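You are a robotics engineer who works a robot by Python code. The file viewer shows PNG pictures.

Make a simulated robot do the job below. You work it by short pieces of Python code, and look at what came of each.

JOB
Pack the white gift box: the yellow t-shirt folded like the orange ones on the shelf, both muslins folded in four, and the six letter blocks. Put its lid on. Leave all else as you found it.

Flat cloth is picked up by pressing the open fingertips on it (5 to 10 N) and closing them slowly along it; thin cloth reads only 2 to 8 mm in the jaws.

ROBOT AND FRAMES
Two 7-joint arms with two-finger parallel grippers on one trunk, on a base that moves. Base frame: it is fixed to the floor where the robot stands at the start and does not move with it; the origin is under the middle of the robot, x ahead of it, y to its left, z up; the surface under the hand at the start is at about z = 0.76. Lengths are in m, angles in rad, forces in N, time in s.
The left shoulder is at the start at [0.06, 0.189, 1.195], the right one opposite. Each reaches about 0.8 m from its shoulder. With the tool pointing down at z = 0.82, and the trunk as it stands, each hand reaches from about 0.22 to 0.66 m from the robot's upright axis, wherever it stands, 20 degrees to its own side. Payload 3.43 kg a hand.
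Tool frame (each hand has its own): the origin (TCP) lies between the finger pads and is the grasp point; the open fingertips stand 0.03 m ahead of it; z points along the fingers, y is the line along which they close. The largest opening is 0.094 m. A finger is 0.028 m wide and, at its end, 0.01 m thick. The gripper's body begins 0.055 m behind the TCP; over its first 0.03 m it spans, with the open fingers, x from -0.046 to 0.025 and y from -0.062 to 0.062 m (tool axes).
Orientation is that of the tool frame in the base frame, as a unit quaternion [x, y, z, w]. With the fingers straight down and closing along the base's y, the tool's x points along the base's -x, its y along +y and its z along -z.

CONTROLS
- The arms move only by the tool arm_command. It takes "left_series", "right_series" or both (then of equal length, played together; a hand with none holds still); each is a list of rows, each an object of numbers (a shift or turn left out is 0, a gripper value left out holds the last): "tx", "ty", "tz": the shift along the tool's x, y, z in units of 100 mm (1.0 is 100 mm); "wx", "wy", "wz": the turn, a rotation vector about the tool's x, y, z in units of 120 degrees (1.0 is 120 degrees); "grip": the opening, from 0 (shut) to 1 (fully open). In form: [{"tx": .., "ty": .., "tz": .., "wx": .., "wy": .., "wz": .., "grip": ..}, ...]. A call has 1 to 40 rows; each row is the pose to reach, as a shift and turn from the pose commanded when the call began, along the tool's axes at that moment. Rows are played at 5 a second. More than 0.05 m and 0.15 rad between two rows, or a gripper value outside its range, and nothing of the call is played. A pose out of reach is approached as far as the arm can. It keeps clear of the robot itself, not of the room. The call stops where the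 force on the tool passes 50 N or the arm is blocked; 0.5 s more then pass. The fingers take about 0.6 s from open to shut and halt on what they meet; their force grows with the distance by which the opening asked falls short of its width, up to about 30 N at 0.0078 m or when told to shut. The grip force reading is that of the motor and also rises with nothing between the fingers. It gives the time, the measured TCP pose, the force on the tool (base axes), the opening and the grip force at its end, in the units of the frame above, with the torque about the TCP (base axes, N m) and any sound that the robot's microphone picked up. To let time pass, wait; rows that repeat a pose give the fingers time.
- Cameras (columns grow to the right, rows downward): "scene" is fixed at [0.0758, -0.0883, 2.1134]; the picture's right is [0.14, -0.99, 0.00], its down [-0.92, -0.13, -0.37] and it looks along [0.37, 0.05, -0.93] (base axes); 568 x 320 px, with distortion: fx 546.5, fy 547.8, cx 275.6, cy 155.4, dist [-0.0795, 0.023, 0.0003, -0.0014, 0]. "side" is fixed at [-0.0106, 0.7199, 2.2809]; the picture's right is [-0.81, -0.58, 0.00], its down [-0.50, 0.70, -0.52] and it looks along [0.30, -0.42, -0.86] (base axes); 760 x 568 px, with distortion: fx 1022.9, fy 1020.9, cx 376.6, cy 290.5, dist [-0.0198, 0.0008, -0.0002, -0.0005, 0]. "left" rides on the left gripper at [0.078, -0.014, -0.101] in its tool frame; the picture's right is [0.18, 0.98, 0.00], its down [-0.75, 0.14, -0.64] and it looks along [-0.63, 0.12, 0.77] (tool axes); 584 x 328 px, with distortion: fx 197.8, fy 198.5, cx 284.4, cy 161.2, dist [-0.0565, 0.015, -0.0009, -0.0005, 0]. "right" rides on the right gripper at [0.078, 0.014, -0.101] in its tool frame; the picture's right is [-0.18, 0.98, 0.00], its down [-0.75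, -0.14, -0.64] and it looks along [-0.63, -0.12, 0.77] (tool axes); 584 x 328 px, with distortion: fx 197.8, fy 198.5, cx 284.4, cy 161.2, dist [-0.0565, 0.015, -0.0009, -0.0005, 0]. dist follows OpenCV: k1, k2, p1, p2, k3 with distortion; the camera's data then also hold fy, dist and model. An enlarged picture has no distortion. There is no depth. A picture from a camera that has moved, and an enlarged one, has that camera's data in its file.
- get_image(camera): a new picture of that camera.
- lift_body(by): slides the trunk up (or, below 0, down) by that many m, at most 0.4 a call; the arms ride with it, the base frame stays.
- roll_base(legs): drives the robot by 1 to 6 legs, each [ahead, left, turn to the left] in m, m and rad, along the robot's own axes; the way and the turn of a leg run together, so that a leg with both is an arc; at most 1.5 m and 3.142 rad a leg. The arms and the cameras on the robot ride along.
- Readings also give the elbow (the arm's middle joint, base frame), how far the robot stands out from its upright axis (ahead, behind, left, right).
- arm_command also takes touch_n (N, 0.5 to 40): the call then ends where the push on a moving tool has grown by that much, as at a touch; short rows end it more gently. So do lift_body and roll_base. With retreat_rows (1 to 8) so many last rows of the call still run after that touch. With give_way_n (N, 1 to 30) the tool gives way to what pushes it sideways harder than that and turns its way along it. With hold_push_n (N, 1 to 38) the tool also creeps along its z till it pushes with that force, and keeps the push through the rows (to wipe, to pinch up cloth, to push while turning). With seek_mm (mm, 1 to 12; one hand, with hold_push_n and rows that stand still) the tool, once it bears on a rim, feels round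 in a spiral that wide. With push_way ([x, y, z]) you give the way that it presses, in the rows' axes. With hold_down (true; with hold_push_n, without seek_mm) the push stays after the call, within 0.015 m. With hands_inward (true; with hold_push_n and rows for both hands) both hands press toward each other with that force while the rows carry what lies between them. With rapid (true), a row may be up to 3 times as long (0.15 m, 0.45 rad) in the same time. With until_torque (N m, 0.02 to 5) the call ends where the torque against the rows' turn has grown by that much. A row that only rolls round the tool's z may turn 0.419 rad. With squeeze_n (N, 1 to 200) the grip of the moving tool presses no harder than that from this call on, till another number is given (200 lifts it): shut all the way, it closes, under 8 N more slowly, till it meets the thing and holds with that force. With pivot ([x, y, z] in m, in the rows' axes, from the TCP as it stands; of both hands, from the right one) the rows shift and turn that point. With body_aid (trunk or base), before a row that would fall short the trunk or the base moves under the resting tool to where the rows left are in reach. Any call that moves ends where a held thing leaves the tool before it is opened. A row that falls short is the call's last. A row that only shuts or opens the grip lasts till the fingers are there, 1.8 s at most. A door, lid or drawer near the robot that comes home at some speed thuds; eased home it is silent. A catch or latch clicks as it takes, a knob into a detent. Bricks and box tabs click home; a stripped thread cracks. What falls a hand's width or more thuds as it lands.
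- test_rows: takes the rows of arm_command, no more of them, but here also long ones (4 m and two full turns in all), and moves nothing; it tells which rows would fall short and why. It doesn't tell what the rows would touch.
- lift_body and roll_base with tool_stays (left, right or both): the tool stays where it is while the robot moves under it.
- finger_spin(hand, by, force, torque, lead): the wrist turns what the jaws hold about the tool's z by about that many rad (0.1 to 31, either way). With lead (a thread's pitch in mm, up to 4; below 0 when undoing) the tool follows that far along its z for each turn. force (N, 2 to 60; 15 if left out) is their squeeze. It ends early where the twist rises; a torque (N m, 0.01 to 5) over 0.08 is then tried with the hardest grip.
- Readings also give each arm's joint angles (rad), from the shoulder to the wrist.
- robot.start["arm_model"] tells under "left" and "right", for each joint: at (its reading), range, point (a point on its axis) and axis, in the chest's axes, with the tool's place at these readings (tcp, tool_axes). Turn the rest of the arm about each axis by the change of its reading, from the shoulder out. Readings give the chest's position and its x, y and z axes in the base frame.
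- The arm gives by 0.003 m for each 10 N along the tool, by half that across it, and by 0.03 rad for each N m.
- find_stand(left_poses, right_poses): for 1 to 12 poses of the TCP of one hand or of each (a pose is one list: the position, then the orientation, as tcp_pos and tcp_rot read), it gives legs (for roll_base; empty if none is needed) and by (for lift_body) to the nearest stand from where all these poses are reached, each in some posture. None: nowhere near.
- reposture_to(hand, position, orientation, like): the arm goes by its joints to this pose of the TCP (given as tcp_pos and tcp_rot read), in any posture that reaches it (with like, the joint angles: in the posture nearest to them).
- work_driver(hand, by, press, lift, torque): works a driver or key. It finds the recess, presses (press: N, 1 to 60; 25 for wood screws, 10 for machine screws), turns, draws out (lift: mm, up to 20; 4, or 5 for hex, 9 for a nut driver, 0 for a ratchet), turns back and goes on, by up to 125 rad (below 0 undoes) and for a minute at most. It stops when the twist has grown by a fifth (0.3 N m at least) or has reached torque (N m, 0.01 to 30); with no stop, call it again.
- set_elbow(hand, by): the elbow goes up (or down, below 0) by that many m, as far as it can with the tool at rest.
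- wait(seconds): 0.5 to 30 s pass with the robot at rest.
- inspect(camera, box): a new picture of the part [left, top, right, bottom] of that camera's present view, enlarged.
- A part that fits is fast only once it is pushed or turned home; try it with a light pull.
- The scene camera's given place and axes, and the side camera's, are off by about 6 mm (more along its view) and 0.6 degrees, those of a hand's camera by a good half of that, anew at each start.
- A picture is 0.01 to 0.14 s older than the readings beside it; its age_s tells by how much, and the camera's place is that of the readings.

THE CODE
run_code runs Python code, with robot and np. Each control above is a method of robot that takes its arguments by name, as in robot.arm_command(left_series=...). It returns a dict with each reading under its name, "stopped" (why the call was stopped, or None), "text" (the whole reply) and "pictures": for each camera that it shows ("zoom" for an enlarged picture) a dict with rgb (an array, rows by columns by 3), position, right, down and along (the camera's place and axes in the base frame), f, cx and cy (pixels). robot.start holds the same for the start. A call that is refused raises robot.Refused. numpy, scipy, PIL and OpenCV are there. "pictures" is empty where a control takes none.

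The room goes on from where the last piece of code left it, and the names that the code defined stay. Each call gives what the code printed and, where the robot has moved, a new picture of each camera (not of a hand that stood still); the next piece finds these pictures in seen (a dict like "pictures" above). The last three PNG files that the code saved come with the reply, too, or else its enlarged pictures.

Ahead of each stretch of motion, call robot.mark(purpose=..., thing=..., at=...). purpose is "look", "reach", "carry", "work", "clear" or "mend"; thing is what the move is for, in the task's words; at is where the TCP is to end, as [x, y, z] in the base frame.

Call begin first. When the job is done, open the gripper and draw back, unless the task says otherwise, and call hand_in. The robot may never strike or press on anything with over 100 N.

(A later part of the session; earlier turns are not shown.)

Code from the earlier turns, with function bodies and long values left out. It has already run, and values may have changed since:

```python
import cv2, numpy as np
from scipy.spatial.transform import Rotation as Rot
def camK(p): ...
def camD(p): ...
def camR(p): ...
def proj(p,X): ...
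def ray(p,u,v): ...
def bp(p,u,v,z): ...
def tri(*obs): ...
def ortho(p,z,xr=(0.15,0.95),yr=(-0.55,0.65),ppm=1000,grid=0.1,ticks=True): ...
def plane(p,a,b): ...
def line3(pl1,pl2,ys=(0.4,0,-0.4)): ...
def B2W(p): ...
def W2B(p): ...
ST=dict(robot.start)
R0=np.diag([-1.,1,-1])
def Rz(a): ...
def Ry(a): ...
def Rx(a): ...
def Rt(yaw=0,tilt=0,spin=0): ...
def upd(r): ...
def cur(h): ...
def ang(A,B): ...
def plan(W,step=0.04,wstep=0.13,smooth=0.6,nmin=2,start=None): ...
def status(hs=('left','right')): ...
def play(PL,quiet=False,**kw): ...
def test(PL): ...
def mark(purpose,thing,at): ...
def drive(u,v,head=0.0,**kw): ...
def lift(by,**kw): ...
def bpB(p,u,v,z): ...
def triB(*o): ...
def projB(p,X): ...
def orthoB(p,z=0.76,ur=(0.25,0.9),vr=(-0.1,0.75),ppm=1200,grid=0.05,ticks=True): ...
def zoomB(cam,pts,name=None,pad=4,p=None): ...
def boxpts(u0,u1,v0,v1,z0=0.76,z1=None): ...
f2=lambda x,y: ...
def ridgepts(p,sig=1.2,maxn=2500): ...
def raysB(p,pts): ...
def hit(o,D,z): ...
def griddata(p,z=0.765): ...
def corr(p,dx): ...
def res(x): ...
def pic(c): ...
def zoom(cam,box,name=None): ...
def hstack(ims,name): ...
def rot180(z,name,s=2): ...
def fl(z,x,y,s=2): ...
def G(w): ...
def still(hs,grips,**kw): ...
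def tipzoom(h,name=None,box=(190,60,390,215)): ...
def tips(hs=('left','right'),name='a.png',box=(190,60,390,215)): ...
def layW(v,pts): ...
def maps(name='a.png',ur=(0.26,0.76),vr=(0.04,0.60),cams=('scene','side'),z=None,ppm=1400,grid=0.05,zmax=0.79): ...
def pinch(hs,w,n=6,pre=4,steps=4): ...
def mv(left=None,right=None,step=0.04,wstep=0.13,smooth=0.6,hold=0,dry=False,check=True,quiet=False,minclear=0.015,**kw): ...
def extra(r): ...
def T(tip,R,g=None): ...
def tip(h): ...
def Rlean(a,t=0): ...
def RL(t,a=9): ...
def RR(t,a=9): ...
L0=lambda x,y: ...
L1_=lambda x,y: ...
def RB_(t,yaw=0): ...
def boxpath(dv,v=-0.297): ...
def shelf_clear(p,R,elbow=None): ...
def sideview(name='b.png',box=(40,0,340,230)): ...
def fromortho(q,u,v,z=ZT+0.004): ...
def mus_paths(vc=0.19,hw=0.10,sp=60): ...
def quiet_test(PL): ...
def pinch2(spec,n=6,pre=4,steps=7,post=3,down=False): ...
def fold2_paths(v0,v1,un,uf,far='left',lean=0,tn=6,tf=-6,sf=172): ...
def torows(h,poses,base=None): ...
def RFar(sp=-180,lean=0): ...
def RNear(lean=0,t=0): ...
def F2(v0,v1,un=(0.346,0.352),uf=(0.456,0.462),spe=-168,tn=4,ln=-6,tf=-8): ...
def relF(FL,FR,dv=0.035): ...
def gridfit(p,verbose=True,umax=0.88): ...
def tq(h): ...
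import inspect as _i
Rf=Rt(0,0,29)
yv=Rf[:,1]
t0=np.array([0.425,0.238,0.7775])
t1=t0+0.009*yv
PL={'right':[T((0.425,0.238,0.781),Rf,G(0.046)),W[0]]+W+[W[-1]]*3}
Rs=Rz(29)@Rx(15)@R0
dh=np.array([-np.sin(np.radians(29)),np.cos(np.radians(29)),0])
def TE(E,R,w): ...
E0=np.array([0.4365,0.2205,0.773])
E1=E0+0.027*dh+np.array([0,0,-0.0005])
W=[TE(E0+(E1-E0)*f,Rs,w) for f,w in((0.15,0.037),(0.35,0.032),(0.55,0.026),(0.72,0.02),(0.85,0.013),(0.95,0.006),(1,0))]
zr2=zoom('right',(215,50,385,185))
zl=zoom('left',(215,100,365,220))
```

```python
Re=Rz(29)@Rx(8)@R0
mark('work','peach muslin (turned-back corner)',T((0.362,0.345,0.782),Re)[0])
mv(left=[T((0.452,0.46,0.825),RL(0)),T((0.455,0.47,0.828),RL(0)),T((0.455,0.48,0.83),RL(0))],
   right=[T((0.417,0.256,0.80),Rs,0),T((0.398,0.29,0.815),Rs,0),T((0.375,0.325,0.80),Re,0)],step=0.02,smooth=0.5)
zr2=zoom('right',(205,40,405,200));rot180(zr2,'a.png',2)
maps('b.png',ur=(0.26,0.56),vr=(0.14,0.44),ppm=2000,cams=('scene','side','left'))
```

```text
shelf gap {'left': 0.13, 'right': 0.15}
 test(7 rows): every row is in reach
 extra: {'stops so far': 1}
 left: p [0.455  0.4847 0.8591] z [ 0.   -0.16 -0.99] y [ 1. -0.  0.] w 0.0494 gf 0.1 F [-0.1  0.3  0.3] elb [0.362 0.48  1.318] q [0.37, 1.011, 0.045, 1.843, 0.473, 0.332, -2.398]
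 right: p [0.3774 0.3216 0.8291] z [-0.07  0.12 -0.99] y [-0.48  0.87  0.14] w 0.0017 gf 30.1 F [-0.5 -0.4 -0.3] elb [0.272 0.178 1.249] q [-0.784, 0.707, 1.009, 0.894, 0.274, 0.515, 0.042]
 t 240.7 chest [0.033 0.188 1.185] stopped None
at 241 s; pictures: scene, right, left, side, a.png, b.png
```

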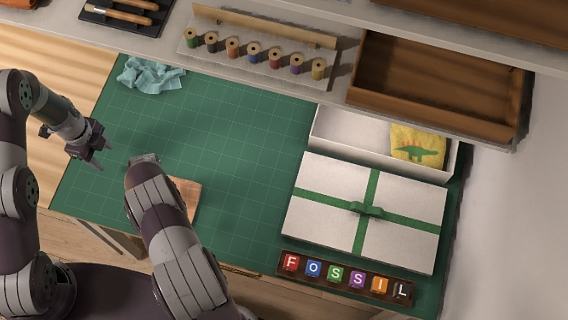

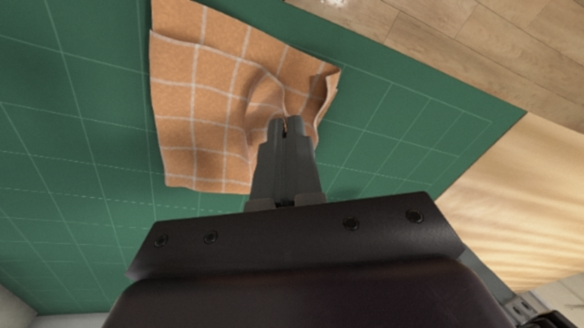

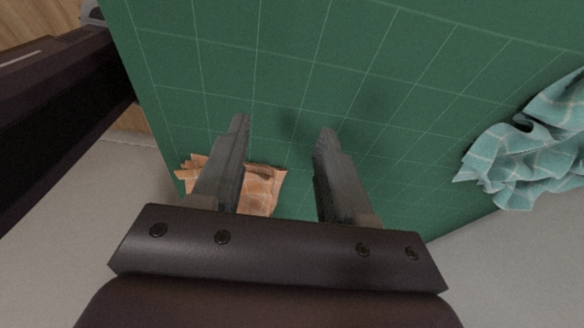

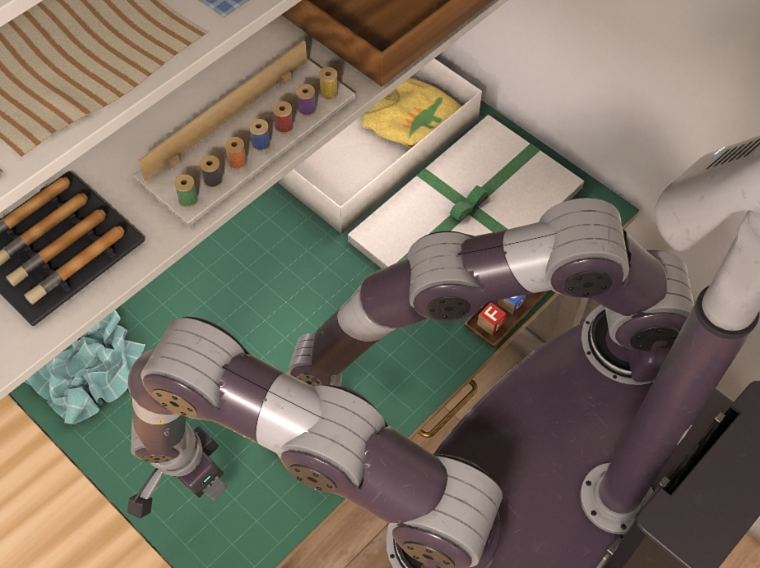

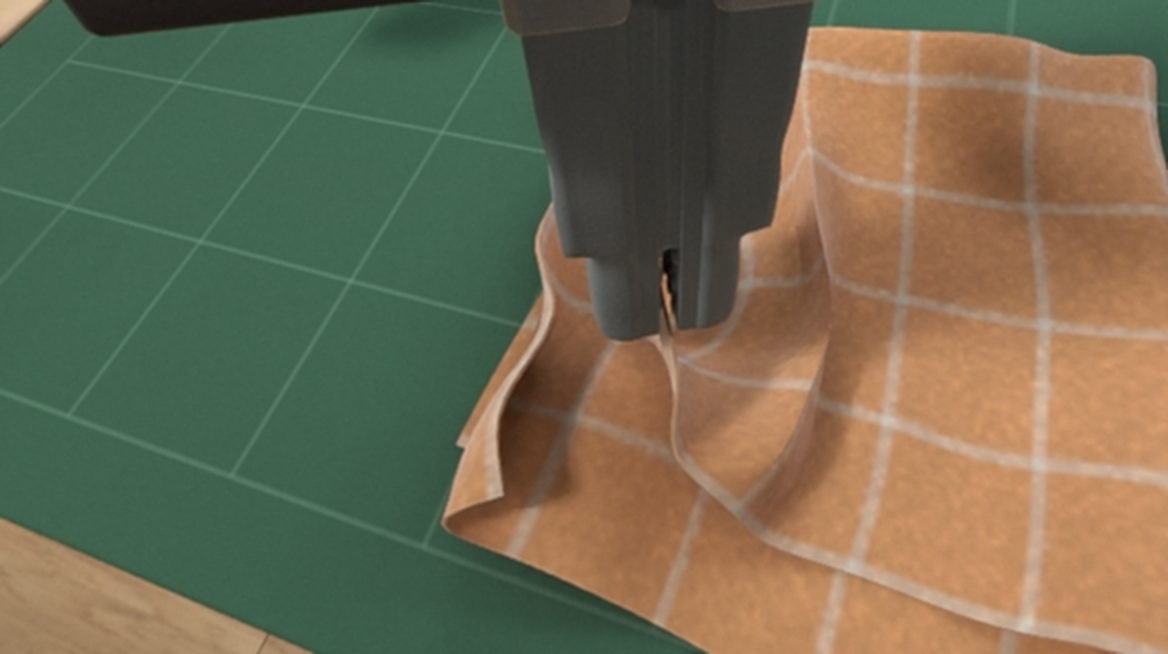

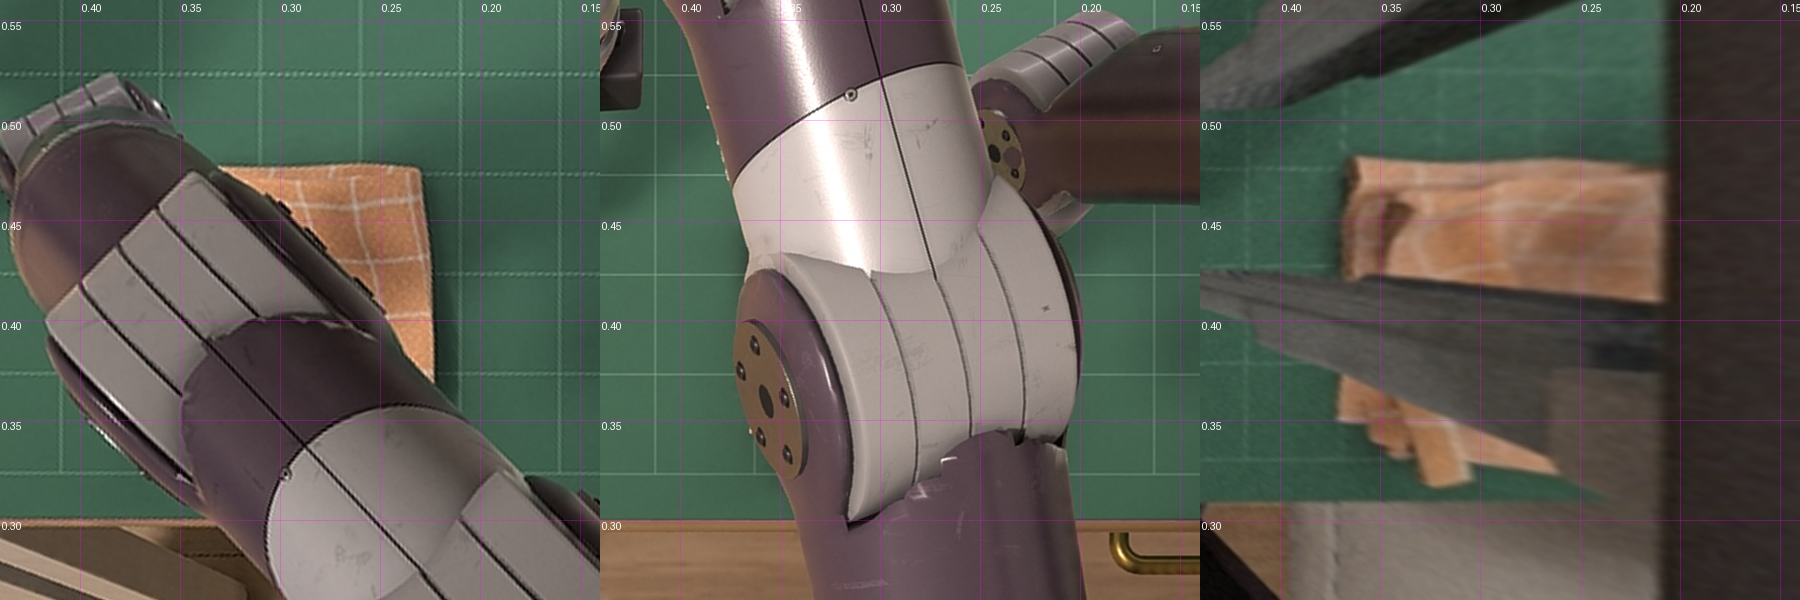

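```python
mv(right=[T((0.362,0.34,0.783),Re,0),T((0.355,0.352,0.7765),Re,0)],step=0.012,smooth=0.3,quiet=True)
mark('clear','peach muslin',T((0.42,0.27,0.85),RR(0))[0])
Wr=[T((0.353,0.362,0.775),Re,G(0.018)),T((0.35,0.378,0.7735),Re,G(0.02)),T((0.349,0.392,0.7745),Re,G(0.02))]
mv(left=[T((0.455,0.485,0.83),RL(0)),T((0.455,0.495,0.83),RL(0)),T((0.455,0.505,0.83),RL(0))],right=Wr,step=0.012,smooth=0.3,quiet=True)
mv(left=[T((0.455,0.505,0.83),RL(0)),T((0.455,0.48,0.84),RL(0)),T((0.455,0.42,0.85),RL(0))],
   right=[T((0.352,0.395,0.81),Re,G(0.02)),T((0.39,0.33,0.845),Rt(0,0,55),G(0.035)),T((0.45,0.22,0.85),RR(0),G(0.05))],step=0.035,smooth=0.5)
maps('a.png',ur=(0.26,0.56),vr=(0.14,0.44),ppm=2000,cams=('scene','side'))
tips(name='b.png',box=(170,70,410,220))
```

```text
shelf gap {'right': 0.201}
 test(5 rows): every row is in reach
 extra: {'stops so far': 1}
 shelf gap {'left': 0.13, 'right': 0.227}
 test(5 rows): every row is in reach
 extra: {'stops so far': 1}
 shelf gap {'left': 0.127, 'right': 0.132}
 test(11 rows): every row is in reach
 extra: {'stops so far': 1}
 left: p [0.4551 0.4244 0.8793] z [-0.   -0.15 -0.99] y [ 1. -0. -0.] w 0.0494 gf 0.1 F [-0.2  0.5  0.3] elb [0.362 0.435 1.339] q [0.215, 0.913, 0.086, 1.923, 0.536, 0.295, -2.309]
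 right: p [0.4494 0.214  0.8793] z [-0.    0.16 -0.99] y [-1. -0.  0.] w 0.0511 gf 0.1 F [-0.2 -0.3 -0.1] elb [0.295 0.102 1.295] q [-0.473, 0.456, 1.103, 1.031, 0.307, 0.496, -1.365]
 t 246.7 chest [0.034 0.187 1.185] stopped None
at 247 s; pictures: scene, right, left, side, a.png, b.png
```

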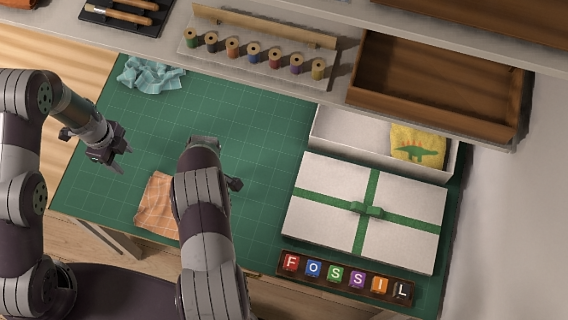

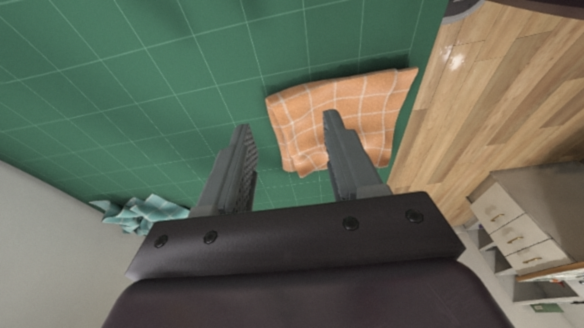

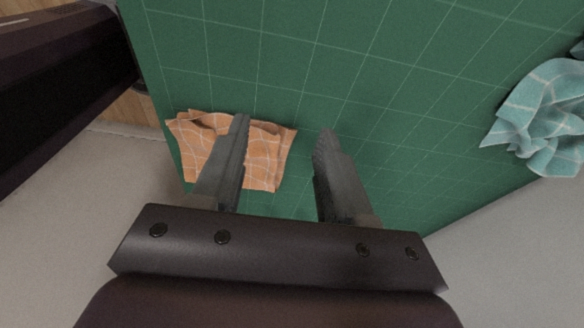

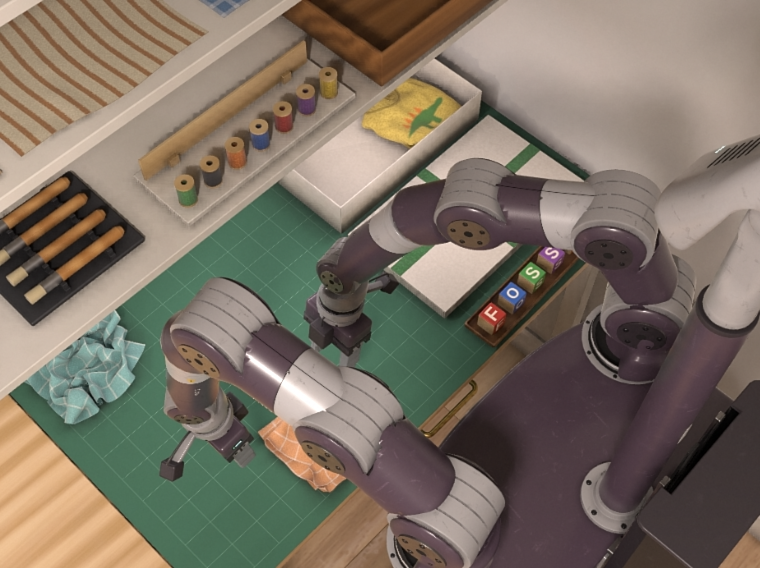

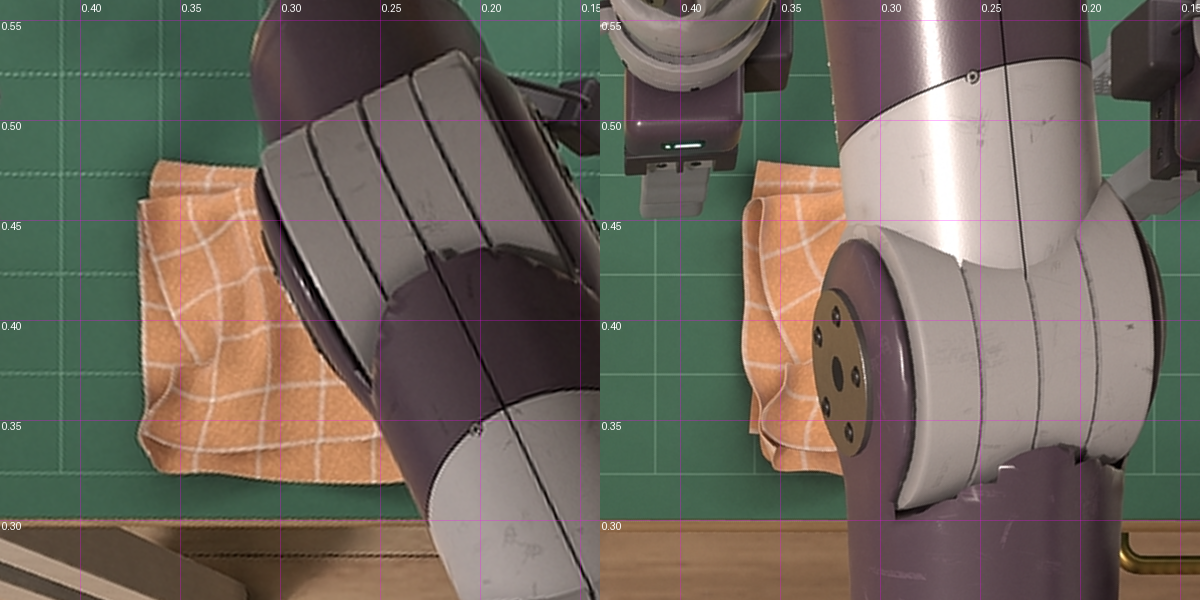

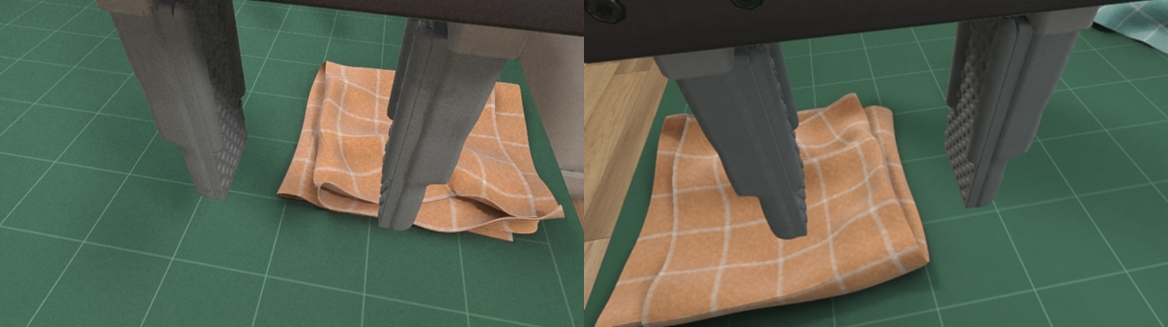

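```python
zl=zoom('left',(160,95,320,200));zr=zoom('right',(250,55,430,190))
hstack([orthoB(zl,0.772,(0.30,0.52),(0.19,0.41),3000,0.02),orthoB(zr,0.772,(0.30,0.52),(0.19,0.41),3000,0.02)],'a.png')
for a in(5,7,9):
    mv(left=[T((0.462,0.348,0.775),RL(-10,a),G(0.044))],right=[T((0.462,0.243,0.775),RR(-10,a),G(0.044))],dry=True)
for h in('left','right'): print([np.round(j['range'],2).tolist() for j in robot.start['arm_model'][h]['joints']] if 'joints' in robot.start['arm_model'][h] else robot.start['arm_model'][h].keys())
```

```text
shelf gap {'left': 0.109, 'right': 0.11}
 test(4 rows): every row is in reach
 shelf gap {'left': 0.109, 'right': 0.11}
 test(4 rows): every row is in reach
 shelf gap {'left': 0.11, 'right': 0.111}
 test(4 rows): every row is in reach
dict_keys(['at', 'range', 'point', 'axis', 'slides', 'tcp', 'tool_axes'])
dict_keys(['at', 'range', 'point', 'axis', 'slides', 'tcp', 'tool_axes'])
at 247 s; pictures: scene, side, a.png
```

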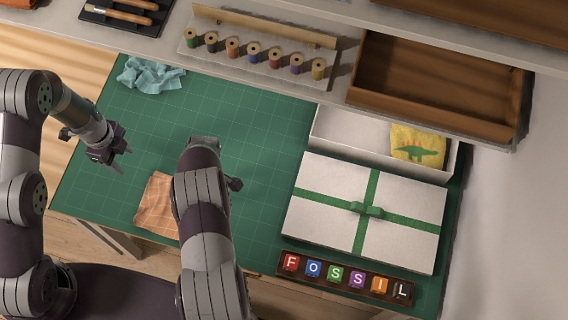

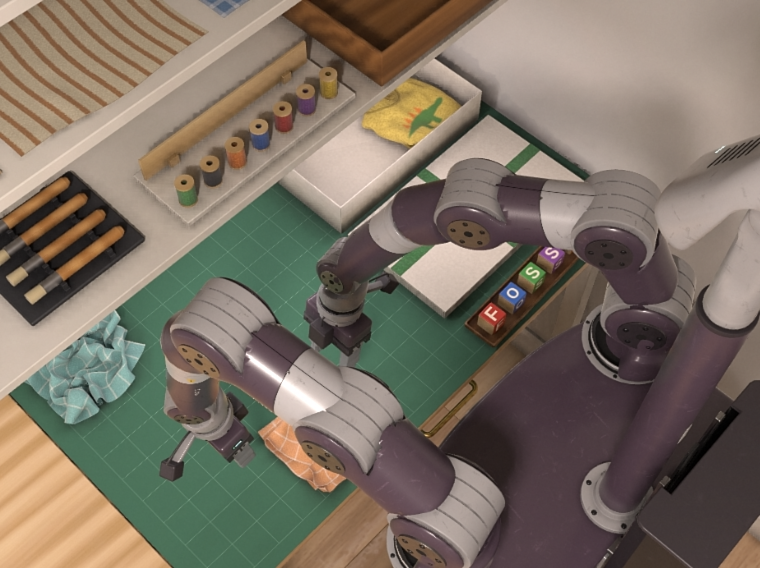

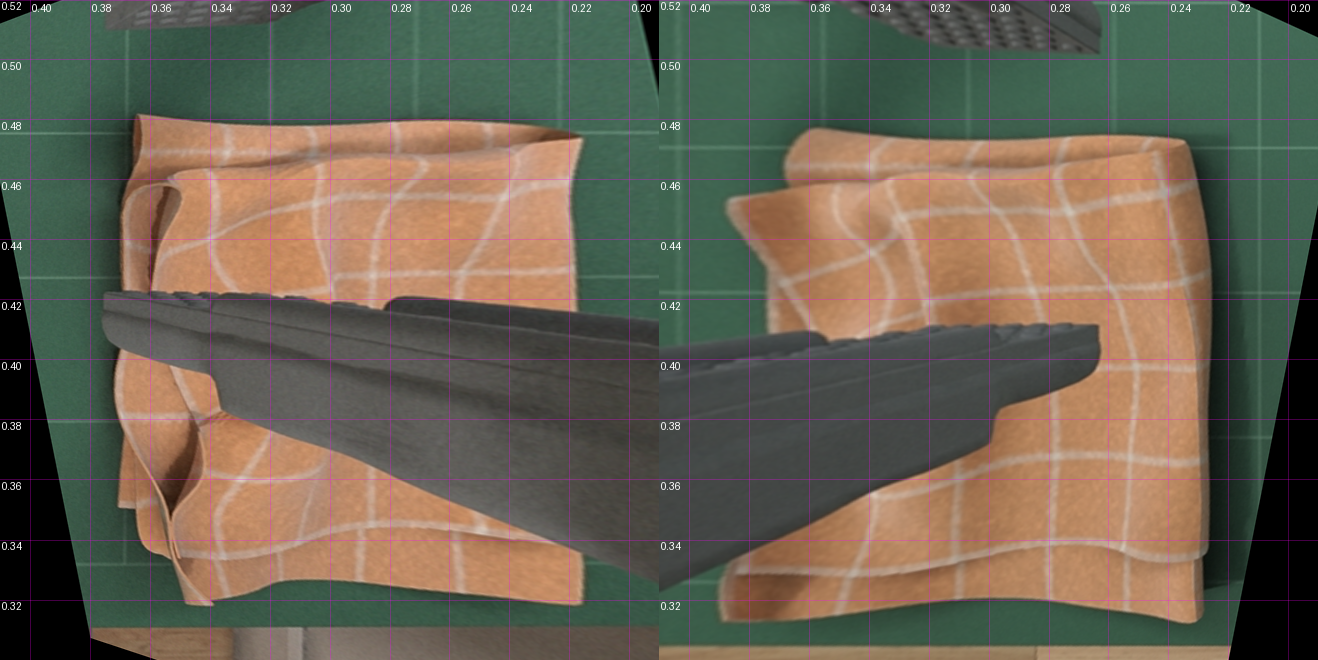

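```python
AM=robot.start['arm_model']
for k in('at','range','point','axis','slides','tcp','tool_axes'): print(k,np.round(np.array(AM['right'][k],float),3).tolist())
print({k:v for k,v in ST.items() if 'chest' in k or 'robot' in k})
print([k for k in ST])
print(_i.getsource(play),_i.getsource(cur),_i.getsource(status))
```

```text
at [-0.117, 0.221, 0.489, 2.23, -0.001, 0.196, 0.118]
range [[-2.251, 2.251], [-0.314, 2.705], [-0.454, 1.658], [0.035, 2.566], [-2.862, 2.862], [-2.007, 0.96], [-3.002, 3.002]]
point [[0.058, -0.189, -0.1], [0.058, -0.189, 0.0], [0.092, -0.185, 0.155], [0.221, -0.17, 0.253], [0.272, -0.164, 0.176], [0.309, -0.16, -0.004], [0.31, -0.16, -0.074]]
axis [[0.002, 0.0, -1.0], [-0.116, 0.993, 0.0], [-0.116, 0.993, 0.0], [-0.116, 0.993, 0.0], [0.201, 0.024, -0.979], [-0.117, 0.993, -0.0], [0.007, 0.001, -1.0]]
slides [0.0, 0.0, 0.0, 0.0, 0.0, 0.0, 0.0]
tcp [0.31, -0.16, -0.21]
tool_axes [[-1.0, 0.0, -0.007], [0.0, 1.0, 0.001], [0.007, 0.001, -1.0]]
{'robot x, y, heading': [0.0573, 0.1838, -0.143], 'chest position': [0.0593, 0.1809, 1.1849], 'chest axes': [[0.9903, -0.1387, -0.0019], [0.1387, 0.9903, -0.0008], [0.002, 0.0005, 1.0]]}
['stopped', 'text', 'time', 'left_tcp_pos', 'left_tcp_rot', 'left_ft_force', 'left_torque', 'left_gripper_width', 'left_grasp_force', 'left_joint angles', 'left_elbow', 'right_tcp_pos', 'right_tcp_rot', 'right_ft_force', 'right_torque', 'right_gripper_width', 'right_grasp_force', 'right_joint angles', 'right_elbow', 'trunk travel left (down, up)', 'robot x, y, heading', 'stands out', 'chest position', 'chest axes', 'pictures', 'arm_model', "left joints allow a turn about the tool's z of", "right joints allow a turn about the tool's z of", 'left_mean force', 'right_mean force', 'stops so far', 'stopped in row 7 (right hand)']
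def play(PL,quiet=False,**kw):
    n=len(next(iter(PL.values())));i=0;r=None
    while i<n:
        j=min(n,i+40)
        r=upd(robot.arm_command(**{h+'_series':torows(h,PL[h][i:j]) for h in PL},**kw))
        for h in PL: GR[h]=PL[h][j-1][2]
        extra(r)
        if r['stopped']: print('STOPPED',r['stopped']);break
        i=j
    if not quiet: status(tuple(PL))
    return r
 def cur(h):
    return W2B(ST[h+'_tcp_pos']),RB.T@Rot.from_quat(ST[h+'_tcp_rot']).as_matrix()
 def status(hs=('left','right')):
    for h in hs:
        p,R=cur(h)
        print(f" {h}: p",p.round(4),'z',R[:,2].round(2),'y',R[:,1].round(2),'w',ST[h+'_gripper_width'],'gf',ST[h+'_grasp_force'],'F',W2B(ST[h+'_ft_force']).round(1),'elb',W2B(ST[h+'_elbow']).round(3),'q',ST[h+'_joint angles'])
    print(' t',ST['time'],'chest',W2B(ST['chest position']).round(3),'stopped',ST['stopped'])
at 247 s; pictures: none, as the robot has not moved
```

```python
from scipy.optimize import least_squares
def fk(h,q,ch):
    "ch: (u,v,z,heading deg) of the chest, bench frame -> joint points, tcp, R"
    m=AM[h];R=np.eye(3);t=np.zeros(3);pts=[]
    for i in range(7):
        p=np.array(m['point'][i]);a=np.array(m['axis'][i]);pts.append(R@p+t)
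        Ri=Rot.from_rotvec(a/np.linalg.norm(a)*(q[i]-m['at'][i])).as_matrix()
        t=R@(p-Ri@p)+t;R=R@Ri
    tcp=R@np.array(m['tcp'])+t;Rt_=R@np.array(m['tool_axes']).T
    C=Rz(ch[3] if len(ch)>3 else 0);c=np.array(ch[:3])
    return np.array(pts)@C.T+c,C@tcp+c,C@Rt_
def chest():
    c=W2B(ST['chest position']);x=W2B(ST['chest axes'][0]);return (*c,np.degrees(np.arctan2(x[1],x[0])))
for h in('left','right'):
    P,t,R=fk(h,ST[h+'_joint angles'],chest());print(h,(t-cur(h)[0]).round(4),round(ang(R,cur(h)[1]),4),P.round(3).tolist())
def ik(h,p,R,ch,q0):
    lo,hi=np.array(AM[h]['range']).T;q0=np.clip(q0,lo+0.021,hi-0.021)
    def f(q):
        _,t,Rr=fk(h,q,ch);return np.r_[(t-p)*100,Rot.from_matrix(Rr@R.T).as_rotvec()*30,(q-q0)*0.05]
    s=least_squares(f,q0,bounds=(lo+0.02,hi-0.02));e=s.fun
    return s.x,np.linalg.norm(e[:3])/100,np.degrees(np.linalg.norm(e[3:6])/30)
def armgap(P):
    best=9
    for (a,b,ra,rb) in((P[5],P[4],0.036,0.04),(P[4],P[3],0.04,0.055),(P[3],P[2],0.055,0.055)):
        for t in np.linspace(0,1,10):
            q=a*(1-t)+b*t;r=ra*(1-t)+rb*t
            for u0,u1,z0,z1,v0 in((0.618,2,1.097,1.20,-9),(0.618,2,1.385,1.50,-9),(0.63,0.67,1.086,1.1,-0.275)):
                d=np.array([max(u0-q[0],q[0]-u1,0),max(z0-q[2],q[2]-z1,0),max(v0-q[1],0)]);best=min(best,np.linalg.norm(d)-r)
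            best=min(best,q[1]+0.41-r)
    return best
def sim(h,W,ch,q0=None,show=True):
    q=np.array(ST[h+'_joint angles'] if q0 is None else q0);out=[]
    for w in W:
        q,ep,er=ik(h,w[0],w[1],ch,q);P,_,_=fk(h,q,ch);out.append((q,ep,er,armgap(P),shelf_clear(w[0],w[1])))
        if show: print('  ',h,(w[0]+0.03*w[1][:,2]).round(3),'q',q.round(2),'err %.3f %.1f'%(ep,er),'arm %.3f hand %.3f'%out[-1][3:],'wrist',P[5].round(3))
    return out
LAY=[(0.50,0.97,10),(0.58,0.972,35),(0.66,0.968,58),(0.76,0.945,64),(0.845,0.895,60),(0.82,0.855,52),(0.785,0.82,41),(0.735,0.793,24)]
for ch in[(0.03,-0.095,1.185,0),(0.02,-0.095,1.08,0)]:
    print(ch)
    sim('left',[T((u,-0.043,z),RL(t,7)) for u,z,t in LAY],ch)
    sim('right',[T((u,-0.148,z),RR(t,7)) for u,z,t in LAY],ch)
print(ST['stands out'],ST['trunk travel left (down, up)'])
```

```text
left [-0.0017 -0.0005  0.0016] 0.0024 [[0.092, 0.376, 1.086], [0.091, 0.376, 1.185], [0.214, 0.403, 1.283], [0.363, 0.435, 1.34], [0.414, 0.447, 1.263], [0.454, 0.455, 1.083], [0.454, 0.444, 1.014]]
right [-0.0007  0.      0.0021] 0.0042 [[0.092, -0.002, 1.085], [0.092, -0.002, 1.185], [0.154, 0.03, 1.328], [0.295, 0.103, 1.296], [0.362, 0.137, 1.24], [0.448, 0.181, 1.084], [0.448, 0.192, 1.015]]
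(0.03, -0.095, 1.185, 0)
   left [ 0.5   -0.043  0.97 ] q [-0.28  0.68 -0.04  1.98  0.21  0.33 -1.47] err 0.000 0.0 arm 0.123 hand 0.077 wrist [ 0.459 -0.015  1.2  ]
   left [ 0.58  -0.043  0.972] q [-0.31  0.73  0.01  2.01  0.34 -0.23 -1.59] err 0.000 0.0 arm 0.137 hand 0.039 wrist [ 0.445 -0.02   1.163]
   left [ 0.66  -0.043  0.968] q [-0.31  0.93  0.06  1.85  0.31 -0.73 -1.53] err 0.000 0.0 arm 0.121 hand 0.018 wrist [ 0.461 -0.028  1.092]
   left [ 0.76  -0.043  0.945] q [-0.26  1.24 -0.04  1.41  0.32 -0.61 -1.61] err 0.000 0.0 arm 0.049 hand 0.018 wrist [ 0.549 -0.03   1.047]
   left [ 0.845 -0.043  0.895] q [-0.22  1.79 -0.21  0.51  1.63 -0.13 -2.98] err 0.001 0.1 arm 0.023 hand 0.037 wrist [ 0.64  -0.028  1.012]
   left [ 0.82  -0.043  0.855] q [-0.21  1.74 -0.21  0.69  1.64 -0.09 -2.98] err 0.005 0.6 arm 0.033 hand 0.050 wrist [ 0.629 -0.024  0.998]
   left [ 0.785 -0.043  0.82 ] q [-0.21  1.65 -0.21  0.93  1.65 -0.05 -2.98] err 0.014 2.6 arm 0.042 hand 0.053 wrist [ 0.61  -0.017  0.991]
   left [ 0.735 -0.043  0.793] q [-0.2   1.8  -0.25  0.57  0.05  0.58 -1.39] err 0.000 0.0 arm 0.026 hand 0.043 wrist [ 0.639 -0.017  1.006]
   right [ 0.5   -0.148  0.97 ] q [-0.28  0.11  1.06  1.22  0.13  0.55 -1.38] err 0.000 0.0 arm 0.075 hand 0.077 wrist [ 0.459 -0.176  1.2  ]
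   right [ 0.58  -0.148  0.972] q [-0.31 -0.04  1.53  0.84 -0.37  0.21 -0.88] err 0.000 0.0 arm 0.069 hand 0.039 wrist [ 0.445 -0.171  1.163]
   right [ 0.66  -0.148  0.968] q [-0.31  0.34  1.28  0.93  0.49 -0.44 -1.74] err 0.000 0.0 arm 0.087 hand 0.018 wrist [ 0.461 -0.163  1.092]
   right [ 0.76  -0.148  0.945] q [-0.26  0.86  0.94  0.6   0.48 -0.4  -1.79] err 0.000 0.0 arm 0.049 hand 0.018 wrist [ 0.549 -0.16   1.047]
   right [ 0.845 -0.148  0.895] q [-0.22  1.79 -0.21  0.51  1.62 -0.13 -2.98] err 0.001 0.1 arm 0.022 hand 0.037 wrist [ 0.64  -0.163  1.012]
   right [ 0.82  -0.148  0.855] q [-0.21  1.74 -0.21  0.69  1.64 -0.09 -2.98] err 0.005 0.6 arm 0.033 hand 0.050 wrist [ 0.629 -0.167  0.998]
   right [ 0.785 -0.148  0.82 ] q [-0.21  1.65 -0.21  0.93  1.65 -0.05 -2.98] err 0.014 2.6 arm 0.042 hand 0.053 wrist [ 0.61  -0.173  0.991]
   right [ 0.735 -0.148  0.793] q [-0.2   1.8  -0.25  0.58  0.05  0.58 -1.39] err 0.000 0.0 arm 0.026 hand 0.043 wrist [ 0.639 -0.174  1.006]
(0.02, -0.095, 1.08, 0)
   left [ 0.5   -0.043  0.97 ] q [-0.28  0.52 -0.13  1.91  0.11  0.65 -1.37] err 0.000 0.0 arm 0.123 hand 0.077 wrist [ 0.459 -0.015  1.2  ]
   left [ 0.58  -0.043  0.972] q [-0.3   0.33  0.32  1.74 -0.5   0.15 -0.76] err 0.000 0.0 arm 0.137 hand 0.039 wrist [ 0.445 -0.02   1.163]
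   left [ 0.66  -0.043  0.968] q [-0.31  0.56  0.27  1.74  0.45 -0.46 -1.71] err 0.000 0.0 arm 0.121 hand 0.018 wrist [ 0.461 -0.028  1.092]
   left [ 0.76  -0.043  0.945] q [-0.26  0.91  0.16  1.34  0.45 -0.42 -1.76] err 0.000 0.0 arm 0.049 hand 0.018 wrist [ 0.549 -0.03   1.047]
   left [ 0.845 -0.043  0.895] q [-0.21  1.48 -0.21  0.82  1.62 -0.12 -2.98] err 0.003 0.5 arm 0.025 hand 0.037 wrist [ 0.638 -0.028  1.01 ]
   left [ 0.82  -0.043  0.855] q [-0.21  1.44 -0.21  0.98  1.64 -0.09 -2.98] err 0.008 1.6 arm 0.042 hand 0.050 wrist [ 0.623 -0.023  0.993]
   left [ 0.785 -0.043  0.82 ] q [-0.21  1.38 -0.21  1.18  1.65 -0.05 -2.98] err 0.019 4.5 arm 0.058 hand 0.053 wrist [ 0.601 -0.016  0.981]
   left [ 0.735 -0.043  0.793] q [-0.19  1.51 -0.26  0.84  0.05  0.62 -1.39] err 0.000 0.0 arm 0.028 hand 0.043 wrist [ 0.639 -0.017  1.006]
   right [ 0.5   -0.148  0.97 ] q [-0.28 -0.    0.92  1.19  0.09  0.83 -1.34] err 0.000 0.0 arm 0.071 hand 0.077 wrist [ 0.459 -0.176  1.2  ]
   right [ 0.58  -0.148  0.972] q [-0.3  -0.08  1.13  1.13 -0.21  0.35 -1.06] err 0.000 0.0 arm 0.067 hand 0.039 wrist [ 0.445 -0.171  1.163]
   right [ 0.66  -0.148  0.968] q [-0.31 -0.04  1.64  0.51 -1.43  0.2   0.12] err 0.000 0.0 arm 0.069 hand 0.018 wrist [ 0.461 -0.163  1.092]
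   right [ 0.76  -0.148  0.945] q [-0.26  0.58  1.3   0.14 -1.51  0.18  0.16] err 0.000 0.0 arm 0.049 hand 0.018 wrist [ 0.549 -0.16   1.047]
   right [ 0.845 -0.148  0.895] q [-0.21  1.36  0.12  0.52 -0.94  0.15 -0.43] err 0.000 0.0 arm 0.026 hand 0.037 wrist [ 0.641 -0.162  1.012]
   right [ 0.82  -0.148  0.855] q [-0.21  1.39 -0.01  0.73 -0.62  0.16 -0.74] err 0.000 0.0 arm 0.036 hand 0.050 wrist [ 0.635 -0.166  0.999]
   right [ 0.785 -0.148  0.82 ] q [-0.2   1.38 -0.03  0.8  -0.16  0.28 -1.19] err 0.000 0.0 arm 0.038 hand 0.053 wrist [ 0.631 -0.169  0.996]
   right [ 0.735 -0.148  0.793] q [-0.19  1.42 -0.08  0.75  0.05  0.63 -1.39] err 0.000 0.0 arm 0.028 hand 0.043 wrist [ 0.639 -0.174  1.006]
[0.48, 0.26, 0.36, 0.28] [-0.757, 0.233]
at 247 s; pictures: none, as the robot has not moved
```

```python
ps,pd=pic('scene'),pic('side')
for zz in(0.9,0.95,1.0):
    print(zz,'scene',[bpB(ps,x,y,zz)[:2].round(3).tolist() for x,y in((100,263),(150,267),(260,291),(300,310))])
    print(zz,'side',[bpB(pd,x,y,zz)[:2].round(3).tolist() for x,y in((442,462),(470,420),(520,372),(575,335))])
zoom('side',(380,250,760,568),'a.png')
zoom('left',(0,0,260,220),'b.png')
LAY=[(0.52,0.965,15),(0.59,0.968,38),(0.66,0.962,54),(0.76,0.94,60),(0.84,0.895,58),(0.815,0.855,50),(0.782,0.82,40),(0.735,0.793,24)]
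for ch in[(0.01,-0.095,1.0,0),(0.01,-0.095,0.94,0)]:
    print(ch)
    sim('left',[T((u,-0.043,z),RL(t,7)) for u,z,t in LAY],ch,q0=[-0.28,0.2,0.3,1.6,0.1,0.7,-1.37])
    sim('right',[T((u,-0.148,z),RR(t,7)) for u,z,t in LAY],ch,q0=[-0.28,0,0.8,1.1,0.1,0.9,-1.37])
```

```text
0.9 scene [[0.196, 0.361], [0.22, 0.249], [0.239, -0.003], [0.225, -0.098]]
0.9 side [[0.203, 0.24], [0.217, 0.162], [0.215, 0.05], [0.194, -0.058]]
0.95 scene [[0.192, 0.343], [0.215, 0.236], [0.233, -0.006], [0.219, -0.097]]
0.95 side [[0.192, 0.257], [0.205, 0.182], [0.203, 0.074], [0.183, -0.03]]
1.0 scene [[0.187, 0.325], [0.209, 0.223], [0.227, -0.009], [0.213, -0.097]]
1.0 side [[0.181, 0.274], [0.194, 0.202], [0.191, 0.098], [0.172, -0.002]]
(0.01, -0.095, 1.0, 0)
   left [ 0.52  -0.043  0.965] q [-0.27  0.26  0.25  1.51  0.06  0.84 -1.32] err 0.000 0.0 arm 0.123 hand 0.067 wrist [ 0.459 -0.015  1.19 ]
   left [ 0.59  -0.043  0.968] q [-0.29  0.19  0.41  1.54 -0.26  0.34 -1.02] err 0.000 0.0 arm 0.137 hand 0.037 wrist [ 0.445 -0.02   1.152]
   left [ 0.66  -0.043  0.962] q [-0.29  0.03  1.12  0.9  -0.82  0.22 -0.49] err 0.000 0.0 arm 0.112 hand 0.019 wrist [ 0.47  -0.026  1.099]
   left [ 0.76  -0.043  0.94 ] q [-0.24  0.52  0.89  0.56 -0.87  0.2  -0.48] err 0.000 0.0 arm 0.038 hand 0.017 wrist [ 0.556 -0.029  1.057]
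   left [ 0.84  -0.043  0.895] q [-0.21  1.27  0.14  0.38 -0.32  0.37 -1.06] err 0.000 0.0 arm 0.027 hand 0.030 wrist [ 0.641 -0.028  1.019]
   left [ 0.815 -0.043  0.855] q [-0.21  1.21  0.19  0.48 -0.2   0.4  -1.16] err 0.000 0.0 arm 0.040 hand 0.044 wrist [ 0.635 -0.025  1.005]
   left [ 0.782 -0.043  0.82 ] q [-0.2   1.17  0.21  0.54 -0.07  0.52 -1.27] err 0.000 0.0 arm 0.045 hand 0.050 wrist [ 0.631 -0.021  0.999]
   left [ 0.735 -0.043  0.793] q [-0.19  1.25  0.1   0.51  0.04  0.84 -1.38] err 0.000 0.0 arm 0.037 hand 0.043 wrist [ 0.639 -0.017  1.006]
   right [ 0.52  -0.148  0.965] q [-0.27  0.03  0.74  1.15  0.05  0.94 -1.31] err 0.000 0.0 arm 0.072 hand 0.067 wrist [ 0.459 -0.176  1.19 ]
   right [ 0.59  -0.148  0.968] q [-0.29 -0.05  0.91  1.15 -0.19  0.47 -1.09] err 0.000 0.0 arm 0.069 hand 0.037 wrist [ 0.445 -0.17   1.152]
   right [ 0.66  -0.148  0.962] q [-0.29 -0.03  1.29  0.72 -0.63  0.28 -0.69] err 0.000 0.0 arm 0.070 hand 0.019 wrist [ 0.47  -0.165  1.099]
   right [ 0.76  -0.148  0.94 ] q [-0.24  0.5   1.01  0.41 -0.7   0.24 -0.66] err 0.000 0.0 arm 0.038 hand 0.017 wrist [ 0.556 -0.162  1.057]
   right [ 0.84  -0.148  0.895] q [-0.21  1.27  0.18  0.31 -0.3   0.39 -1.08] err 0.000 0.0 arm 0.028 hand 0.030 wrist [ 0.641 -0.163  1.019]
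   right [ 0.815 -0.148  0.855] q [-0.2   1.19  0.25  0.4  -0.19  0.43 -1.17] err 0.000 0.0 arm 0.040 hand 0.044 wrist [ 0.635 -0.166  1.005]
   right [ 0.782 -0.148  0.82 ] q [-0.2   1.16  0.27  0.47 -0.07  0.54 -1.28] err 0.000 0.0 arm 0.046 hand 0.050 wrist [ 0.631 -0.17   0.999]
   right [ 0.735 -0.148  0.793] q [-0.19  1.24  0.15  0.46  0.04  0.86 -1.38] err 0.000 0.0 arm 0.038 hand 0.043 wrist [ 0.639 -0.174  1.006]
(0.01, -0.095, 0.94, 0)
   left [ 0.52  -0.043  0.965] q [-0.27  0.42 -0.21  1.69  0.05  0.94 -1.31] err 0.006 1.6 arm 0.131 hand 0.067 wrist [ 0.451 -0.013  1.183]
   left [ 0.59  -0.043  0.968] q [-0.29  0.41 -0.17  1.76 -0.18  0.48 -1.1 ] err 0.000 0.0 arm 0.137 hand 0.037 wrist [ 0.445 -0.02   1.152]
   left [ 0.66  -0.043  0.962] q [-0.29  0.25  0.43  1.39 -0.87  0.21 -0.44] err 0.000 0.0 arm 0.112 hand 0.019 wrist [ 0.47  -0.026  1.099]
   left [ 0.76  -0.043  0.94 ] q [-0.24  0.62  0.35  1.02 -0.92  0.19 -0.43] err 0.000 0.0 arm 0.038 hand 0.017 wrist [ 0.556 -0.029  1.057]
   left [ 0.84  -0.043  0.895] q [-0.21  1.29 -0.09  0.47 -0.25  0.47 -1.13] err 0.000 0.0 arm 0.030 hand 0.030 wrist [ 0.641 -0.028  1.019]
   left [ 0.815 -0.043  0.855] q [-0.21  1.2  -0.02  0.61 -0.17  0.49 -1.2 ] err 0.000 0.0 arm 0.042 hand 0.044 wrist [ 0.635 -0.025  1.005]
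   left [ 0.782 -0.043  0.82 ] q [-0.2   1.16 -0.    0.68 -0.06  0.6  -1.29] err 0.000 0.0 arm 0.047 hand 0.050 wrist [ 0.631 -0.021  0.999]
   left [ 0.735 -0.043  0.793] q [-0.19  1.3  -0.2   0.67  0.04  0.94 -1.37] err 0.000 0.0 arm 0.040 hand 0.043 wrist [ 0.639 -0.017  1.006]
   right [ 0.52  -0.148  0.965] q [-0.27  0.42 -0.21  1.69  0.05  0.94 -1.31] err 0.006 1.6 arm 0.088 hand 0.067 wrist [ 0.451 -0.177  1.183]
   right [ 0.59  -0.148  0.968] q [-0.29  0.41 -0.17  1.76 -0.19  0.48 -1.1 ] err 0.000 0.0 arm 0.089 hand 0.037 wrist [ 0.445 -0.17   1.152]
   right [ 0.66  -0.148  0.962] q [-0.29  0.25  0.43  1.39 -0.87  0.21 -0.44] err 0.000 0.0 arm 0.082 hand 0.019 wrist [ 0.47  -0.165  1.099]
   right [ 0.76  -0.148  0.94 ] q [-0.24  0.62  0.34  1.02 -0.92  0.19 -0.43] err 0.000 0.0 arm 0.038 hand 0.017 wrist [ 0.556 -0.162  1.057]
   right [ 0.84  -0.148  0.895] q [-0.21  1.29 -0.09  0.47 -0.25  0.47 -1.13] err 0.000 0.0 arm 0.030 hand 0.030 wrist [ 0.641 -0.163  1.019]
   right [ 0.815 -0.148  0.855] q [-0.2   1.2  -0.02  0.61 -0.17  0.49 -1.2 ] err 0.000 0.0 arm 0.042 hand 0.044 wrist [ 0.635 -0.166  1.005]
   right [ 0.782 -0.148  0.82 ] q [-0.2   1.16 -0.    0.69 -0.06  0.6  -1.29] err 0.000 0.0 arm 0.047 hand 0.050 wrist [ 0.631 -0.17   0.999]
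   right [ 0.735 -0.148  0.793] q [-0.19  1.3  -0.19  0.67  0.04  0.94 -1.37] err 0.000 0.0 arm 0.040 hand 0.043 wrist [ 0.639 -0.174  1.006]
at 247 s; pictures: a.png, b.png
```

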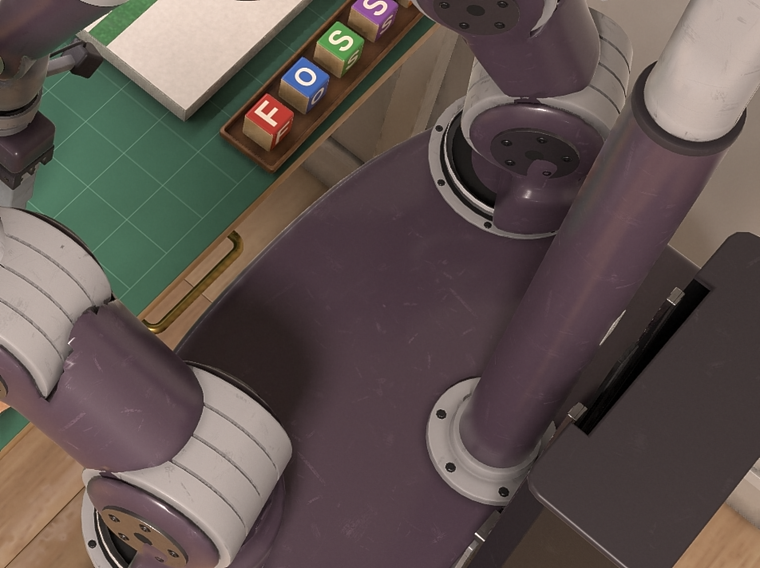

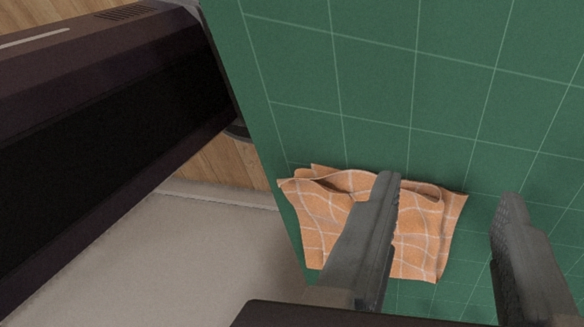

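```python
RLp,RRp=RL(-8,6),RR(-8,6)
tl,tr=np.array([0.4635,0.348,0.777]),np.array([0.463,0.243,0.777])
mark('reach','peach muslin',T(tr,RRp)[0])
mv(left=[T(tl+[0,0.012,0.035],RLp,G(0.044)),T(tl,RLp,G(0.044))],right=[T(tr+[0,-0.006,0.035],RRp,G(0.042)),T(tr,RRp,G(0.042))],step=0.025,smooth=0.4)
tips(name='a.png',box=(190,60,390,200))
```

```text
shelf gap {'left': 0.098, 'right': 0.099}
 test(6 rows): every row is in reach
 extra: {'stops so far': 1}
 left: p [0.4675 0.3509 0.8062] z [-0.14 -0.1  -0.98] y [ 0.99 -0.01 -0.14] w 0.0434 gf 0.0 F [-0.3  0.4  0.3] elb [0.399 0.372 1.265] q [-0.012, 1.189, 0.04, 1.686, 0.276, 0.382, -1.826]
 right: p [0.4665 0.2394 0.806 ] z [-0.13  0.1  -0.99] y [-0.99 -0.01  0.13] w 0.042 gf 0.1 F [-0.4 -0.4 -0.1] elb [0.331 0.129 1.212] q [-0.501, 0.927, 0.867, 0.74, 0.248, 0.691, -1.274]
 t 248.6 chest [0.034 0.187 1.185] stopped None
at 249 s; pictures: scene, right, left, side, a.png
```

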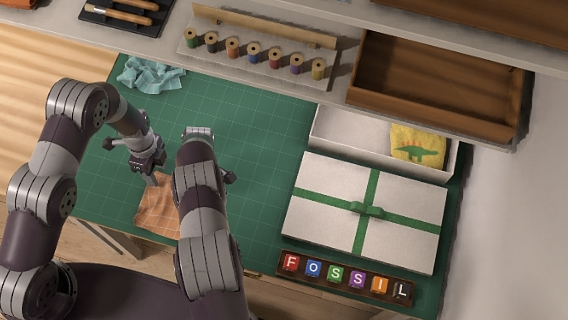

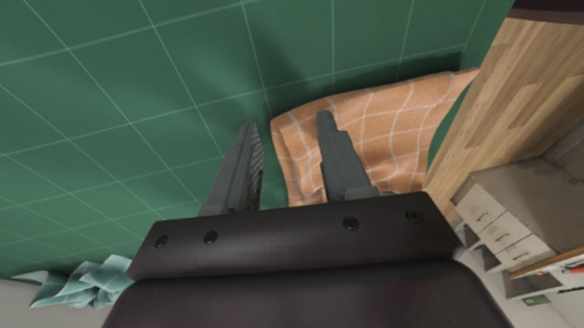

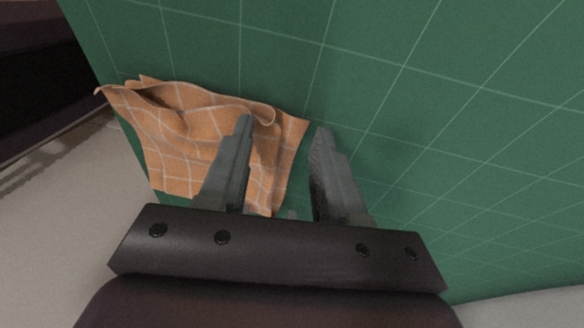

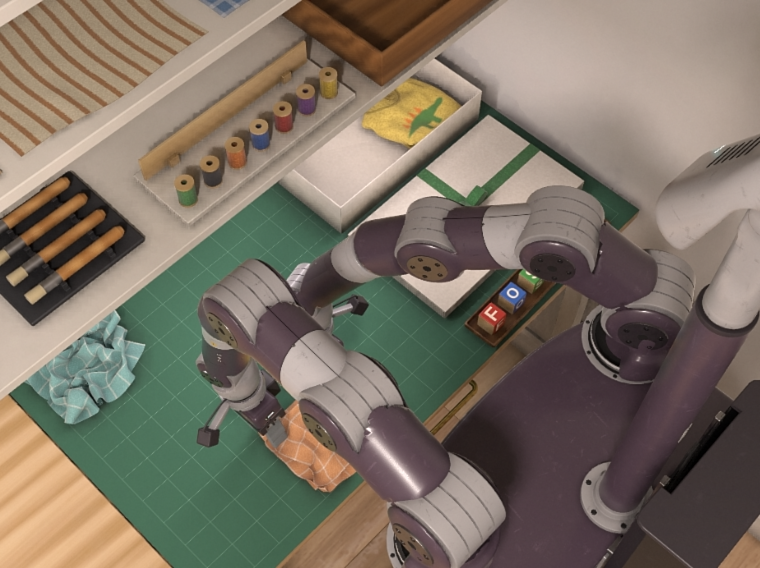

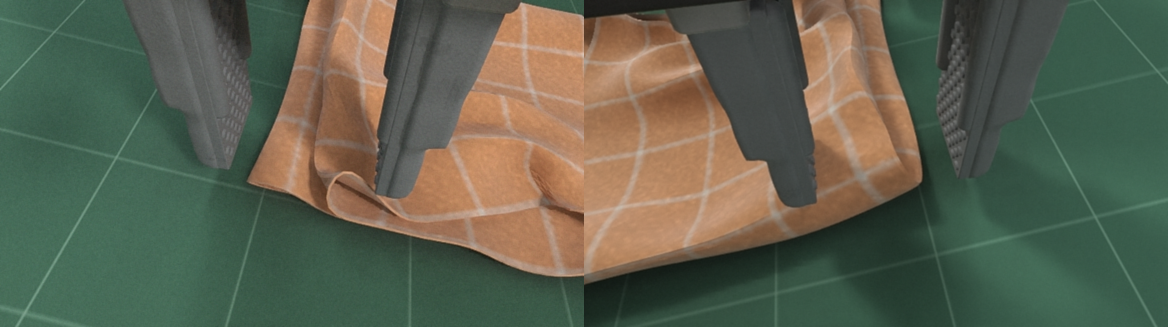

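```python
pinch2({'left':(0.044,[-1,0,0]),'right':(0.042,[-1,0,0])},n=6,down=False)
tips(name='a.png',box=(190,60,390,200))
```

```text
extra: {'left_mean force': [1.36, -0.23, 5.31], 'right_mean force': [2.38, -0.23, 5.4], 'stops so far': 1}
 left: p [0.4464 0.3494 0.7951] z [-0.14 -0.11 -0.98] y [ 0.99 -0.01 -0.14] w 0.0022 gf 30.0 F [1.8 0.6 5.4] elb [0.399 0.371 1.261] q [-0.014, 1.175, 0.093, 1.733, 0.37, 0.295, -1.922]
 right: p [0.4468 0.2416 0.7948] z [-0.13  0.1  -0.99] y [-0.99 -0.01  0.13] w 0.0084 gf 7.0 F [ 2.2 -0.2  5.3] elb [0.325 0.133 1.21 ] q [-0.527, 0.906, 0.915, 0.771, 0.271, 0.63, -1.274]
 t 251.7 chest [0.034 0.187 1.185] stopped None
 tips {'left': array([0.4423, 0.3463, 0.7656]), 'right': array([0.4428, 0.2447, 0.7652])}
at 252 s; pictures: scene, right, left, side, a.png
```

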